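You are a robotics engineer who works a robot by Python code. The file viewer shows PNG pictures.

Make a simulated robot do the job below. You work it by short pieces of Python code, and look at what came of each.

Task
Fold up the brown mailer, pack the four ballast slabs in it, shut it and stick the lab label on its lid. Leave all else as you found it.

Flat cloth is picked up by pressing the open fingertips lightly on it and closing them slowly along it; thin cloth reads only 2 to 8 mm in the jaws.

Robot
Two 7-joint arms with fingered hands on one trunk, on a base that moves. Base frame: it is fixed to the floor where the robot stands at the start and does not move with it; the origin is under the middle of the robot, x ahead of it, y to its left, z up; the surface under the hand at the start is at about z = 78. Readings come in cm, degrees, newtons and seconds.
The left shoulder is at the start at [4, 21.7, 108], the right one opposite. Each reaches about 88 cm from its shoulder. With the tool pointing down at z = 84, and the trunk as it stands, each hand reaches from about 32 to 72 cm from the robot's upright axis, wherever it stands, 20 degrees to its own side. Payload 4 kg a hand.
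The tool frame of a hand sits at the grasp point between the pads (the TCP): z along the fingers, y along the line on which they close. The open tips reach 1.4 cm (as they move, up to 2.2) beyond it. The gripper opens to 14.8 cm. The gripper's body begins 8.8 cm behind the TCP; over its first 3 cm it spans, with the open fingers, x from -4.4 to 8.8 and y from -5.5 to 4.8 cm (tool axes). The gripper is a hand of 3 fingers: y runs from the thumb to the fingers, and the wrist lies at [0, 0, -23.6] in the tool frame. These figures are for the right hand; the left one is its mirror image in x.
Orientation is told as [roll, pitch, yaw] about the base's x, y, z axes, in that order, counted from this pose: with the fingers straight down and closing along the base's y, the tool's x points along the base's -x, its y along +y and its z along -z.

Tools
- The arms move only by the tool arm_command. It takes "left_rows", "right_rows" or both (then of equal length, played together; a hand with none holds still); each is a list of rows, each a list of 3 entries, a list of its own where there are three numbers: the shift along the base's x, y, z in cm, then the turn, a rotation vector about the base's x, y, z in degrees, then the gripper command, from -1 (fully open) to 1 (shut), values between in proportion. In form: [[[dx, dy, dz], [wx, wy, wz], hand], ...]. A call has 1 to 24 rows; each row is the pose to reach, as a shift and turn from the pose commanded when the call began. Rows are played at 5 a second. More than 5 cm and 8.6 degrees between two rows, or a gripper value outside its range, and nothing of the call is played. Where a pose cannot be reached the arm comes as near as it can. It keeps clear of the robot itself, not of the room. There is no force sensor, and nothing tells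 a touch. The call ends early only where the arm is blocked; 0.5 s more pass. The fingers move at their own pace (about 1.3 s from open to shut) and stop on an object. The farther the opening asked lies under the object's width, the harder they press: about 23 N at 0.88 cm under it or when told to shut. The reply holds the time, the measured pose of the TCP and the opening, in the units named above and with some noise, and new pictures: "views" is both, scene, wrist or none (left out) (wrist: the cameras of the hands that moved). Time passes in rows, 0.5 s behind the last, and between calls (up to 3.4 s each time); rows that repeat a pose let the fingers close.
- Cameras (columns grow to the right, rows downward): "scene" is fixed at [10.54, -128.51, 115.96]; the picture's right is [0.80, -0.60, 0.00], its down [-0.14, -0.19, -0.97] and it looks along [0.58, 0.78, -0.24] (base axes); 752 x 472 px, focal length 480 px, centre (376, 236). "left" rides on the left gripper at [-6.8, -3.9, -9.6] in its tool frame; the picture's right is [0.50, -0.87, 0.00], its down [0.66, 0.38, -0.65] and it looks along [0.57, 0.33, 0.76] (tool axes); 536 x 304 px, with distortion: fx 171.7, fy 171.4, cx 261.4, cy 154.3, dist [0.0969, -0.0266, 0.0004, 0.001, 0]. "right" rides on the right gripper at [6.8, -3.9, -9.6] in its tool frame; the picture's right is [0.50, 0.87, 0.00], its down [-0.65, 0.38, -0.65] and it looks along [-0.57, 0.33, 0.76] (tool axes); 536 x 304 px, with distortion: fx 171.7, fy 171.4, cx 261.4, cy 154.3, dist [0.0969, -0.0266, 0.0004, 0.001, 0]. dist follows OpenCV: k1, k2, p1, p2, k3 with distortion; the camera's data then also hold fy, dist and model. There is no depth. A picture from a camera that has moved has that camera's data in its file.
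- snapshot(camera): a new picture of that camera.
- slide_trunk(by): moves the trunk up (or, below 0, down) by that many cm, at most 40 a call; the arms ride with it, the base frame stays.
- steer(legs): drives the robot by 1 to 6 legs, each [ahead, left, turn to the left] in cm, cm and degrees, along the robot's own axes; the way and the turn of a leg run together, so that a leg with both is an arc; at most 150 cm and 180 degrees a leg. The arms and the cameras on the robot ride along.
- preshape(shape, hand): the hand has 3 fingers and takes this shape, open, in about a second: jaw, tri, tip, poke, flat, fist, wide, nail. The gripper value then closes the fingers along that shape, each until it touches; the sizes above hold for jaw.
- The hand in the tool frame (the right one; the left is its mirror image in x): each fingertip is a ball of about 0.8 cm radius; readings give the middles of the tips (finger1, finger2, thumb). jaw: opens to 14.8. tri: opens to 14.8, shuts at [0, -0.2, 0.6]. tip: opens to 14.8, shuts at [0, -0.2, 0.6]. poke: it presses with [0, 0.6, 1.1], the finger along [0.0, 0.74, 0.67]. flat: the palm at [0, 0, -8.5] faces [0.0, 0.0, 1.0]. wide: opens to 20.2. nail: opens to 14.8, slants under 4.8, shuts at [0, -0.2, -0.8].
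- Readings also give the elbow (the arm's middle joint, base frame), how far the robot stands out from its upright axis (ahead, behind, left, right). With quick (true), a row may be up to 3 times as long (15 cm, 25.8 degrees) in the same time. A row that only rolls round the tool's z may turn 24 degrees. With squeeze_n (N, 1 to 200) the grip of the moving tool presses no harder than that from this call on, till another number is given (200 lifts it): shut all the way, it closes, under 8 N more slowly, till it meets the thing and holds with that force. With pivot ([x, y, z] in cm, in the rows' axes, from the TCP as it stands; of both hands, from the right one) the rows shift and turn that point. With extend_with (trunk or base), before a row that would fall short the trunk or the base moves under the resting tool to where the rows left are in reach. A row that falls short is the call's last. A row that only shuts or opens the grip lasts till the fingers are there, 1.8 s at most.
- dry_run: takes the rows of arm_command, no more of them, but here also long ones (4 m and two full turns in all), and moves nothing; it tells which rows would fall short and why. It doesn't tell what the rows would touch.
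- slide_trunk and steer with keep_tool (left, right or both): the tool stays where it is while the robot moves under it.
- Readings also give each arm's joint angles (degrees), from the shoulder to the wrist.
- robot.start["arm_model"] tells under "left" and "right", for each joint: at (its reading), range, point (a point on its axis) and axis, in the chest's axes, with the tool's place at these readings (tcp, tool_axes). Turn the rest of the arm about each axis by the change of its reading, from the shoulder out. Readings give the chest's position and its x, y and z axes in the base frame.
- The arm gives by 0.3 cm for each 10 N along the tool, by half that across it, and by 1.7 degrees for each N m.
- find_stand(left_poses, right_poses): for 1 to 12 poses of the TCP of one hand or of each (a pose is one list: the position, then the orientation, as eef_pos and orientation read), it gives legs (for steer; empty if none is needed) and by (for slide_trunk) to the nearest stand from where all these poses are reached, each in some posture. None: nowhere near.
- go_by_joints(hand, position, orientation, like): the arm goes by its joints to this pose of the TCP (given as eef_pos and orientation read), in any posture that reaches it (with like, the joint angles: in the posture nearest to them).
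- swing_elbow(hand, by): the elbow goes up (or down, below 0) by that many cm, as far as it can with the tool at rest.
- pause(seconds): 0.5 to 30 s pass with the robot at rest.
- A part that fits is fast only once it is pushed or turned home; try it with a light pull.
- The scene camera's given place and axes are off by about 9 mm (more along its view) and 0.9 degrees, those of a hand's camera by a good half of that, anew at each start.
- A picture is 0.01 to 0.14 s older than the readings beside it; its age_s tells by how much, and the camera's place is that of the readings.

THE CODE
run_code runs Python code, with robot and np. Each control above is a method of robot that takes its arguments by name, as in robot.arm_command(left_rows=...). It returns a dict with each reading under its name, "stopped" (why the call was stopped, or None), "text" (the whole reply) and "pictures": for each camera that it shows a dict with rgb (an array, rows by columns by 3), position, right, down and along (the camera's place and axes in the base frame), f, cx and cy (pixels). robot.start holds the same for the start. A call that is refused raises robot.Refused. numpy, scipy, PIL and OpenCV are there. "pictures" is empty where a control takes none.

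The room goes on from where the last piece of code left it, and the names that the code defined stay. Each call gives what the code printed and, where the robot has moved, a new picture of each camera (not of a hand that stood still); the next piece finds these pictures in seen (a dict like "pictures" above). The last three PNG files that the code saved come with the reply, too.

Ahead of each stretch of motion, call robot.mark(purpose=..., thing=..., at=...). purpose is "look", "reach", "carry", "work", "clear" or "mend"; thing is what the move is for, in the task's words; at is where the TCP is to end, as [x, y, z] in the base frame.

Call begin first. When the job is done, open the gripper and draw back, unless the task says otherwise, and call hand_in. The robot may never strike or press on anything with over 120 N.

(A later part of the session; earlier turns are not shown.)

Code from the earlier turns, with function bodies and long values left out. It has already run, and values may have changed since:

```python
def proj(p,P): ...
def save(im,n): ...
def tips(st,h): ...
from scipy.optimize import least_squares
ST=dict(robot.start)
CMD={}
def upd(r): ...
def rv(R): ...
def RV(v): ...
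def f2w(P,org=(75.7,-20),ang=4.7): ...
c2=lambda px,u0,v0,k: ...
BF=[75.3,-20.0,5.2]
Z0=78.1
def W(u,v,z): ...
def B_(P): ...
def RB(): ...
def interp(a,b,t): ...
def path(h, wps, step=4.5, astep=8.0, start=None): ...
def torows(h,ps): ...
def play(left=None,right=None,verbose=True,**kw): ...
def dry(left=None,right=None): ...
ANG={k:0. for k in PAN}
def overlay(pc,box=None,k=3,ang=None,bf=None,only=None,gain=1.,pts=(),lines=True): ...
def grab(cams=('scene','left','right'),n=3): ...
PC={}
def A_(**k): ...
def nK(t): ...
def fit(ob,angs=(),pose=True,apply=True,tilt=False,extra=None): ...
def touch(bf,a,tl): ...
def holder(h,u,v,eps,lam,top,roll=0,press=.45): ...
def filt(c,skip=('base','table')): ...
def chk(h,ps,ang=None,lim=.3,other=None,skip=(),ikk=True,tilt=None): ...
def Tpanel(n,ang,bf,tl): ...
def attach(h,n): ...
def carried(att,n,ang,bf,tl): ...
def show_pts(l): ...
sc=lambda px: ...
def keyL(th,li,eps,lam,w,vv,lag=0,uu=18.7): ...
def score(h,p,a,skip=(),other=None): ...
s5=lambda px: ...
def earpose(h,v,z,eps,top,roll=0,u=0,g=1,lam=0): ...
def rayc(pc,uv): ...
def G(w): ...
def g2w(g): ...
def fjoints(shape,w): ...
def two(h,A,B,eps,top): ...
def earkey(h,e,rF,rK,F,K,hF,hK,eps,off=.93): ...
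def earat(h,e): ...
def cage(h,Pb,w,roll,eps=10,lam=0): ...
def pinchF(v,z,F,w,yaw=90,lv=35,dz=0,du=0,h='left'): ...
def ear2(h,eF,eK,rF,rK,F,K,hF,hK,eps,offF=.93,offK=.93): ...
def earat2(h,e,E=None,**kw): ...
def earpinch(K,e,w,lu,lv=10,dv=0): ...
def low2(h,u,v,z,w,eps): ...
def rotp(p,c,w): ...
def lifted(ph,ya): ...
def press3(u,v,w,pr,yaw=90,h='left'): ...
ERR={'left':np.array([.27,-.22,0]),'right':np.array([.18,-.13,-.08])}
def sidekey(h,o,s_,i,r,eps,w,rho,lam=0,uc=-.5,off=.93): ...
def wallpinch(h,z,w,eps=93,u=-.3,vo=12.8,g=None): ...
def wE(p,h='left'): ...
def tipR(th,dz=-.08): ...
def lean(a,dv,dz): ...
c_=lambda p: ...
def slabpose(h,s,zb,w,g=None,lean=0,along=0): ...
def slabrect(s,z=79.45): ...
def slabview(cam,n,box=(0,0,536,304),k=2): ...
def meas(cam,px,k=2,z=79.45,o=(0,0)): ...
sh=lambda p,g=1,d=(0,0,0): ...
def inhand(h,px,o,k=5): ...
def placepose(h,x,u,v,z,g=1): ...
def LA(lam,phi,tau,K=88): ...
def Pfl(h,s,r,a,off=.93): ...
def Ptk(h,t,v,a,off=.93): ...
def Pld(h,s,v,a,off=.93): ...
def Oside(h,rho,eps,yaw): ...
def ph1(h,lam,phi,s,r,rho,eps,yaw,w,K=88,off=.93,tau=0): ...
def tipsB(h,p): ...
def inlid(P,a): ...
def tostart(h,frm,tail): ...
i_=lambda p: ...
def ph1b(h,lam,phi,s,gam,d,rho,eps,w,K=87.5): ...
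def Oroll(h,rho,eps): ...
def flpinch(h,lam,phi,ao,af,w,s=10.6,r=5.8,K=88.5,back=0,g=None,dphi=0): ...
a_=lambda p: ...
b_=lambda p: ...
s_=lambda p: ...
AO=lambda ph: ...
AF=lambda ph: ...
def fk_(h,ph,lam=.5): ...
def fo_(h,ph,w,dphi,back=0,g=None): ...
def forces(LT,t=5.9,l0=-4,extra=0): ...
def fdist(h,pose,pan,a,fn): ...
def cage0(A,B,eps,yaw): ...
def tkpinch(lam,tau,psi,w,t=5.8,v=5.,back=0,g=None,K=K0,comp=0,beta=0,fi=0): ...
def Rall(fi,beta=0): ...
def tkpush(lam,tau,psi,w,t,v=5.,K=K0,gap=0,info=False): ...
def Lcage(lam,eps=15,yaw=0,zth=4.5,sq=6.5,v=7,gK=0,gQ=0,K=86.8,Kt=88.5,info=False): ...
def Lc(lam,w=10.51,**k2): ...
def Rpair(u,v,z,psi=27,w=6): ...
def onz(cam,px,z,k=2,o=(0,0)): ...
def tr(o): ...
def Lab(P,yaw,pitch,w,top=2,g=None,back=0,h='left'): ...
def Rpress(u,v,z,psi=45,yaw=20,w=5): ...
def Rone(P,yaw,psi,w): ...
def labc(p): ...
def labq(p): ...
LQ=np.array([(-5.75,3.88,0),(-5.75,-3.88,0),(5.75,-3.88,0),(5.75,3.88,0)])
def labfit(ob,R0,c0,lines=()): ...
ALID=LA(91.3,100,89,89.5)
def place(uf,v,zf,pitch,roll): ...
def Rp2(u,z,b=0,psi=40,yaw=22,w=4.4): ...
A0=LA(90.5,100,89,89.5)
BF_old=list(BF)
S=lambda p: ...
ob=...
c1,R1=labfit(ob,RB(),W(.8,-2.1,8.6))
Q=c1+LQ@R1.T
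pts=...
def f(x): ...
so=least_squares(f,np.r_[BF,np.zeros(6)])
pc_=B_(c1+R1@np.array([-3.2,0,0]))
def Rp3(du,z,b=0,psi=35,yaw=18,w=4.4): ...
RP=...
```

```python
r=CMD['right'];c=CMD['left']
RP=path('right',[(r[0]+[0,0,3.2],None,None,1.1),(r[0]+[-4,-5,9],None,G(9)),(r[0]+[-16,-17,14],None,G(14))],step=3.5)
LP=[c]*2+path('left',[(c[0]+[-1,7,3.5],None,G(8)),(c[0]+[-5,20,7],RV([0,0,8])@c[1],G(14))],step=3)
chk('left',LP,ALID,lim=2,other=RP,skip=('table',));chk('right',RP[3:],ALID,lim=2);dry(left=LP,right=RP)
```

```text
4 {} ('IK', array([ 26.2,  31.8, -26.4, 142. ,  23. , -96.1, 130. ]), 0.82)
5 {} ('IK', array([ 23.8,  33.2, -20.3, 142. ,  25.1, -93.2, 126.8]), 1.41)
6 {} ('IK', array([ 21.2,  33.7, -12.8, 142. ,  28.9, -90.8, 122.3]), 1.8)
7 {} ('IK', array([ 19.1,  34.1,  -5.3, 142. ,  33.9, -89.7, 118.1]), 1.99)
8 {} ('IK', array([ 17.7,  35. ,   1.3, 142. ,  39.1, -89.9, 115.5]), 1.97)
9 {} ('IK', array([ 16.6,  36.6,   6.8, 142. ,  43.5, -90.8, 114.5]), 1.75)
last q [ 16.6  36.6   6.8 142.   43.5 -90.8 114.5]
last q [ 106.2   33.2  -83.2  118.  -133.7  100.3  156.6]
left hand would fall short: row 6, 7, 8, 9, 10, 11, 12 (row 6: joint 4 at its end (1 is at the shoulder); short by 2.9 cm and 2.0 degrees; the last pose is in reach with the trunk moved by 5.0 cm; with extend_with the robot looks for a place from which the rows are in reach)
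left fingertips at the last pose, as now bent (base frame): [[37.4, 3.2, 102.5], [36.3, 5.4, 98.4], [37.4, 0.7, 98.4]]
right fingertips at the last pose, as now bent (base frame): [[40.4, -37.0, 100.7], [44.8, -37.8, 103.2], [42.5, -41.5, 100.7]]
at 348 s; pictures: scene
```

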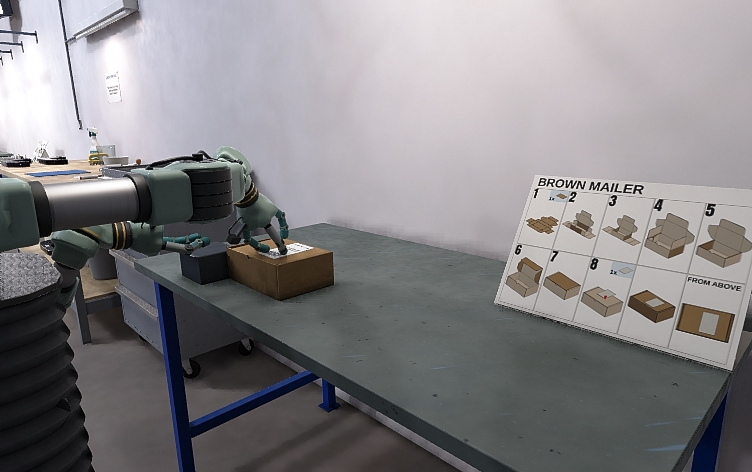

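```python
Le=Lab(np.array([39.,1.,100.]),10,-14,14,0)
m=interp(c,Le,.45);m[0]=m[0]+[1.5,0,1]
LP=[c]*2+path('left',[m,Le],step=3)
chk('left',LP,ALID,lim=2,other=RP,skip=('table',))
t=robot.dry_run(left_rows=torows('left',LP))['text'];print(t)
if 'every row is in reach' in t:
    robot.mark(purpose='clear',thing='mailer',at=[float(x) for x in RP[-1][0]])
    play(left=LP,right=RP)
    grab(n=4)
    save(overlay(PC['scene'],(170,200,350,310),6,gain=1.3,lines=False),'a.png')
    save(overlay(PC['right'],None,2,gain=1.2,lines=False),'b.png')
    save(overlay(PC['left'],None,2,gain=1.2,lines=False),'c.png')
```

```text
last q [  8.4  50.7 -19.9 133.9 -20.7 -57.8 150.4]
every row is in reach
left fingertips at the last pose, as now bent (base frame): [[38.9, 1.0, 100.8], [39.5, 3.5, 96.8], [40.4, -1.2, 96.8]]
left pos [39.03, 0.88, 98.04] err [-0.   -0.13  0.04] rerr [-0.1  0.1 -0.1] w 14.0 q [7.4, 50.7, -18.5, 135.2, -19.8, -57.8, 149.5] tips [[-6.84, 3.82, 0.62], [6.79, 3.91, 0.57], [-0.03, -7.8, 0.53]]
right pos [42.05, -39.2, 101.98] err [-0.12 -0.06 -0.07] rerr [-0.1 -0.   0.1] w 14.11 q [107.7, 33.4, -84.3, 119.4, -132.8, 99.5, 158.2] tips [[6.73, 3.87, 0.62], [-6.8, 3.79, 0.59], [0.0, -7.8, 0.59]]
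t 351.6 stopped None chest [-9.7, -37.23, 107.17]
at 352 s; pictures: scene, right, left, a.png, b.png, c.png
```

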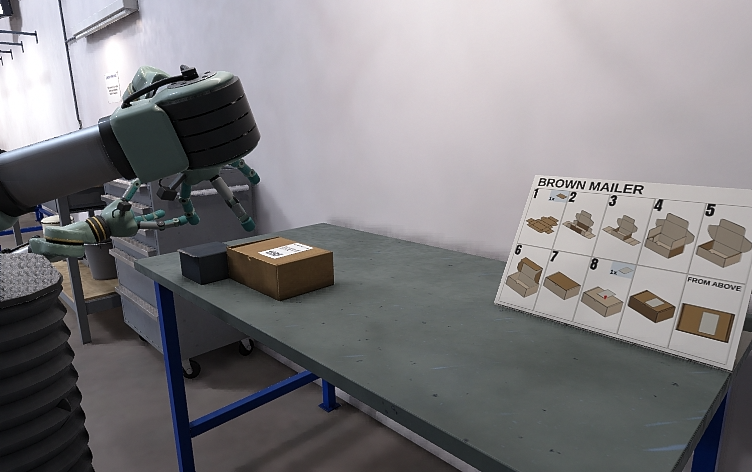

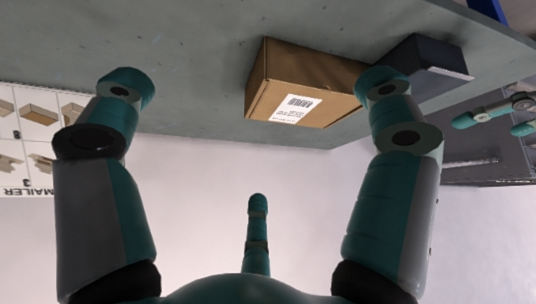

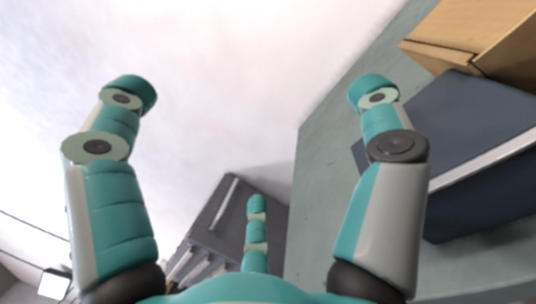

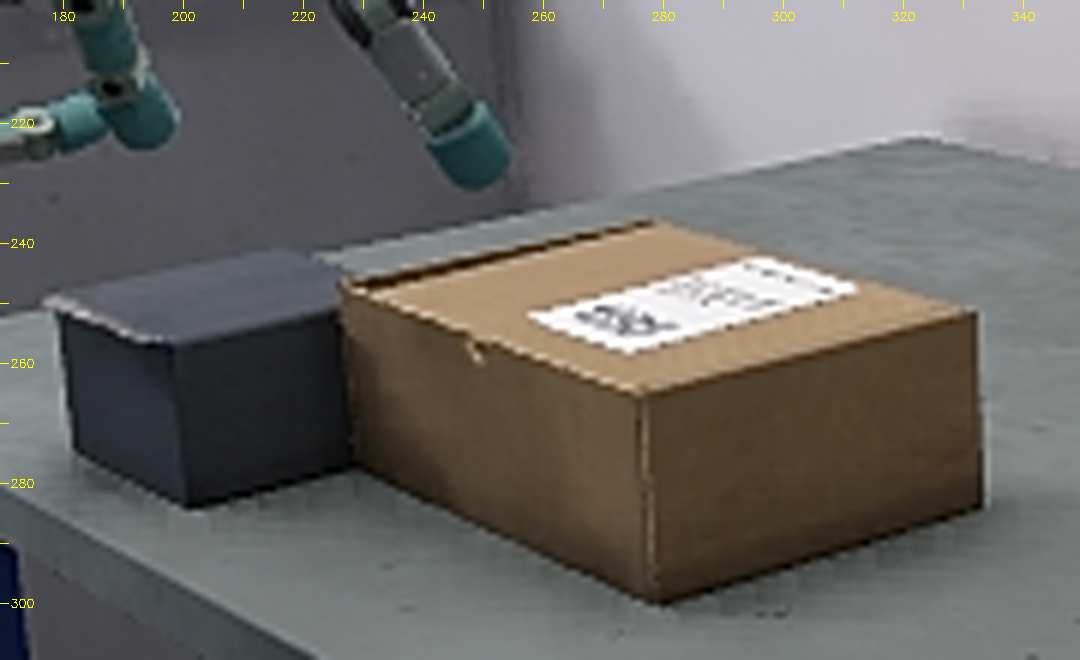

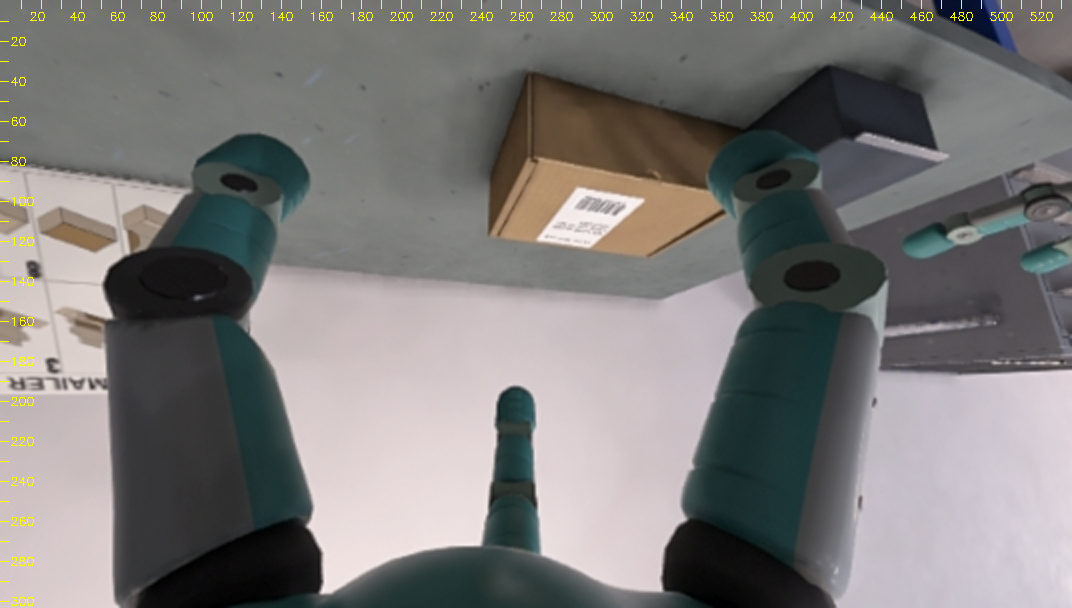

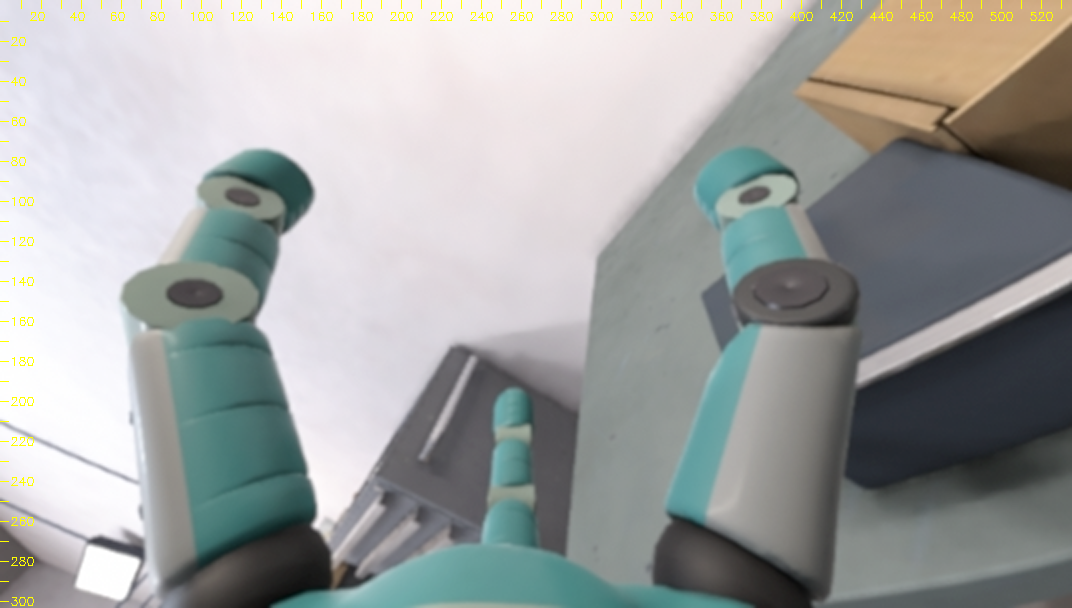

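```python
b0={c:PC[c]['rgb'].astype(float) for c in('scene','left')}
upd(robot.pause(seconds=5))
grab(n=4)
d=np.abs(PC['scene']['rgb'].astype(float)-b0['scene']).mean(2)[230:305,175:340];print(d.mean().round(2),d.max().round(1))
a=overlay(dict(PC['left'],rgb=b0['left'].astype(np.uint8)),(390,0,536,100),4,lines=False);b=overlay(PC['left'],(390,0,536,100),4,lines=False)
save(np.hstack([a,b]),'b.png')
save(overlay(PC['right'],(230,20,400,140),6,gain=1.2,lines=False),'a.png')
```

```text
0.45 7.0
at 357 s; pictures: scene, b.png, a.png
```

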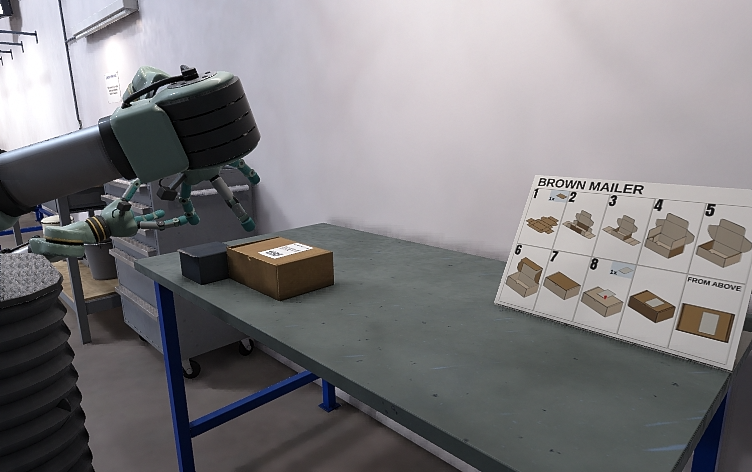

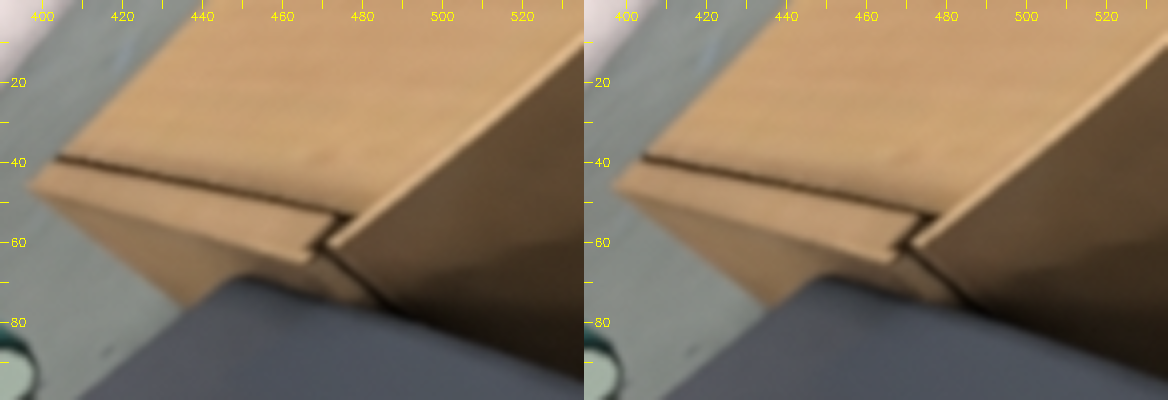

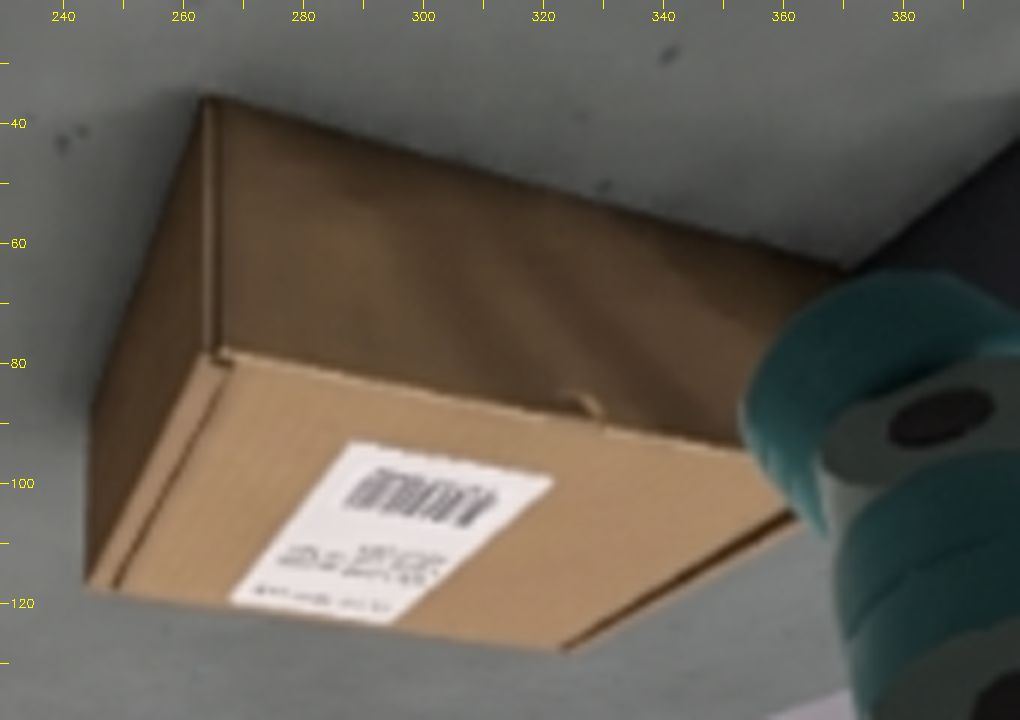

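```python
g_=lambda p,z:B_(onz('right',p,Z0+z,6,(230,20))).round(2)
print('front wall top',g_((330,366),8.5),g_((520,399),8.5))
print('label near',g_((349,442),8.45),g_((555,481),8.45),'far',g_((229,599),8.6),g_((388,624),8.6))
print('back edge',g_((113,589),8.58),g_((565,651),8.58),g_((300,614),8.58))
save(overlay(PC['right'],(255,105,315,135),16,gain=1.2,lines=False),'a.png')
```

```text
front wall top [-7.41 -7.9   8.5 ] [-7.64 -1.9   8.5 ]
label near [-4.22 -5.73  8.45] [-4.12  1.92  8.45] far [ 7.29 -5.64  8.6 ] [7.62 2.01 8.6 ]
back edge [  7.89 -10.52   8.58] [ 8.1  11.52  8.58] [ 7.82 -2.15  8.58]
at 357 s; pictures: a.png
```

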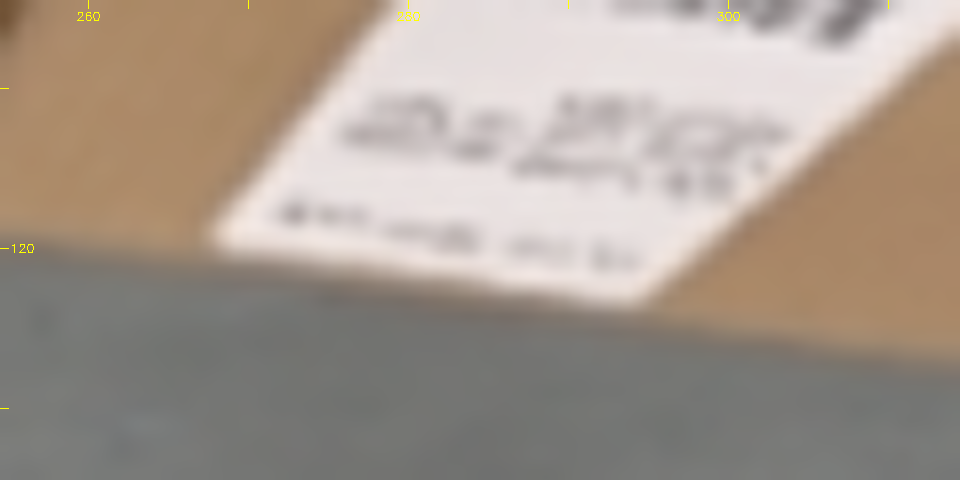

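Request:
hand_in()

```text
Handed in.
```

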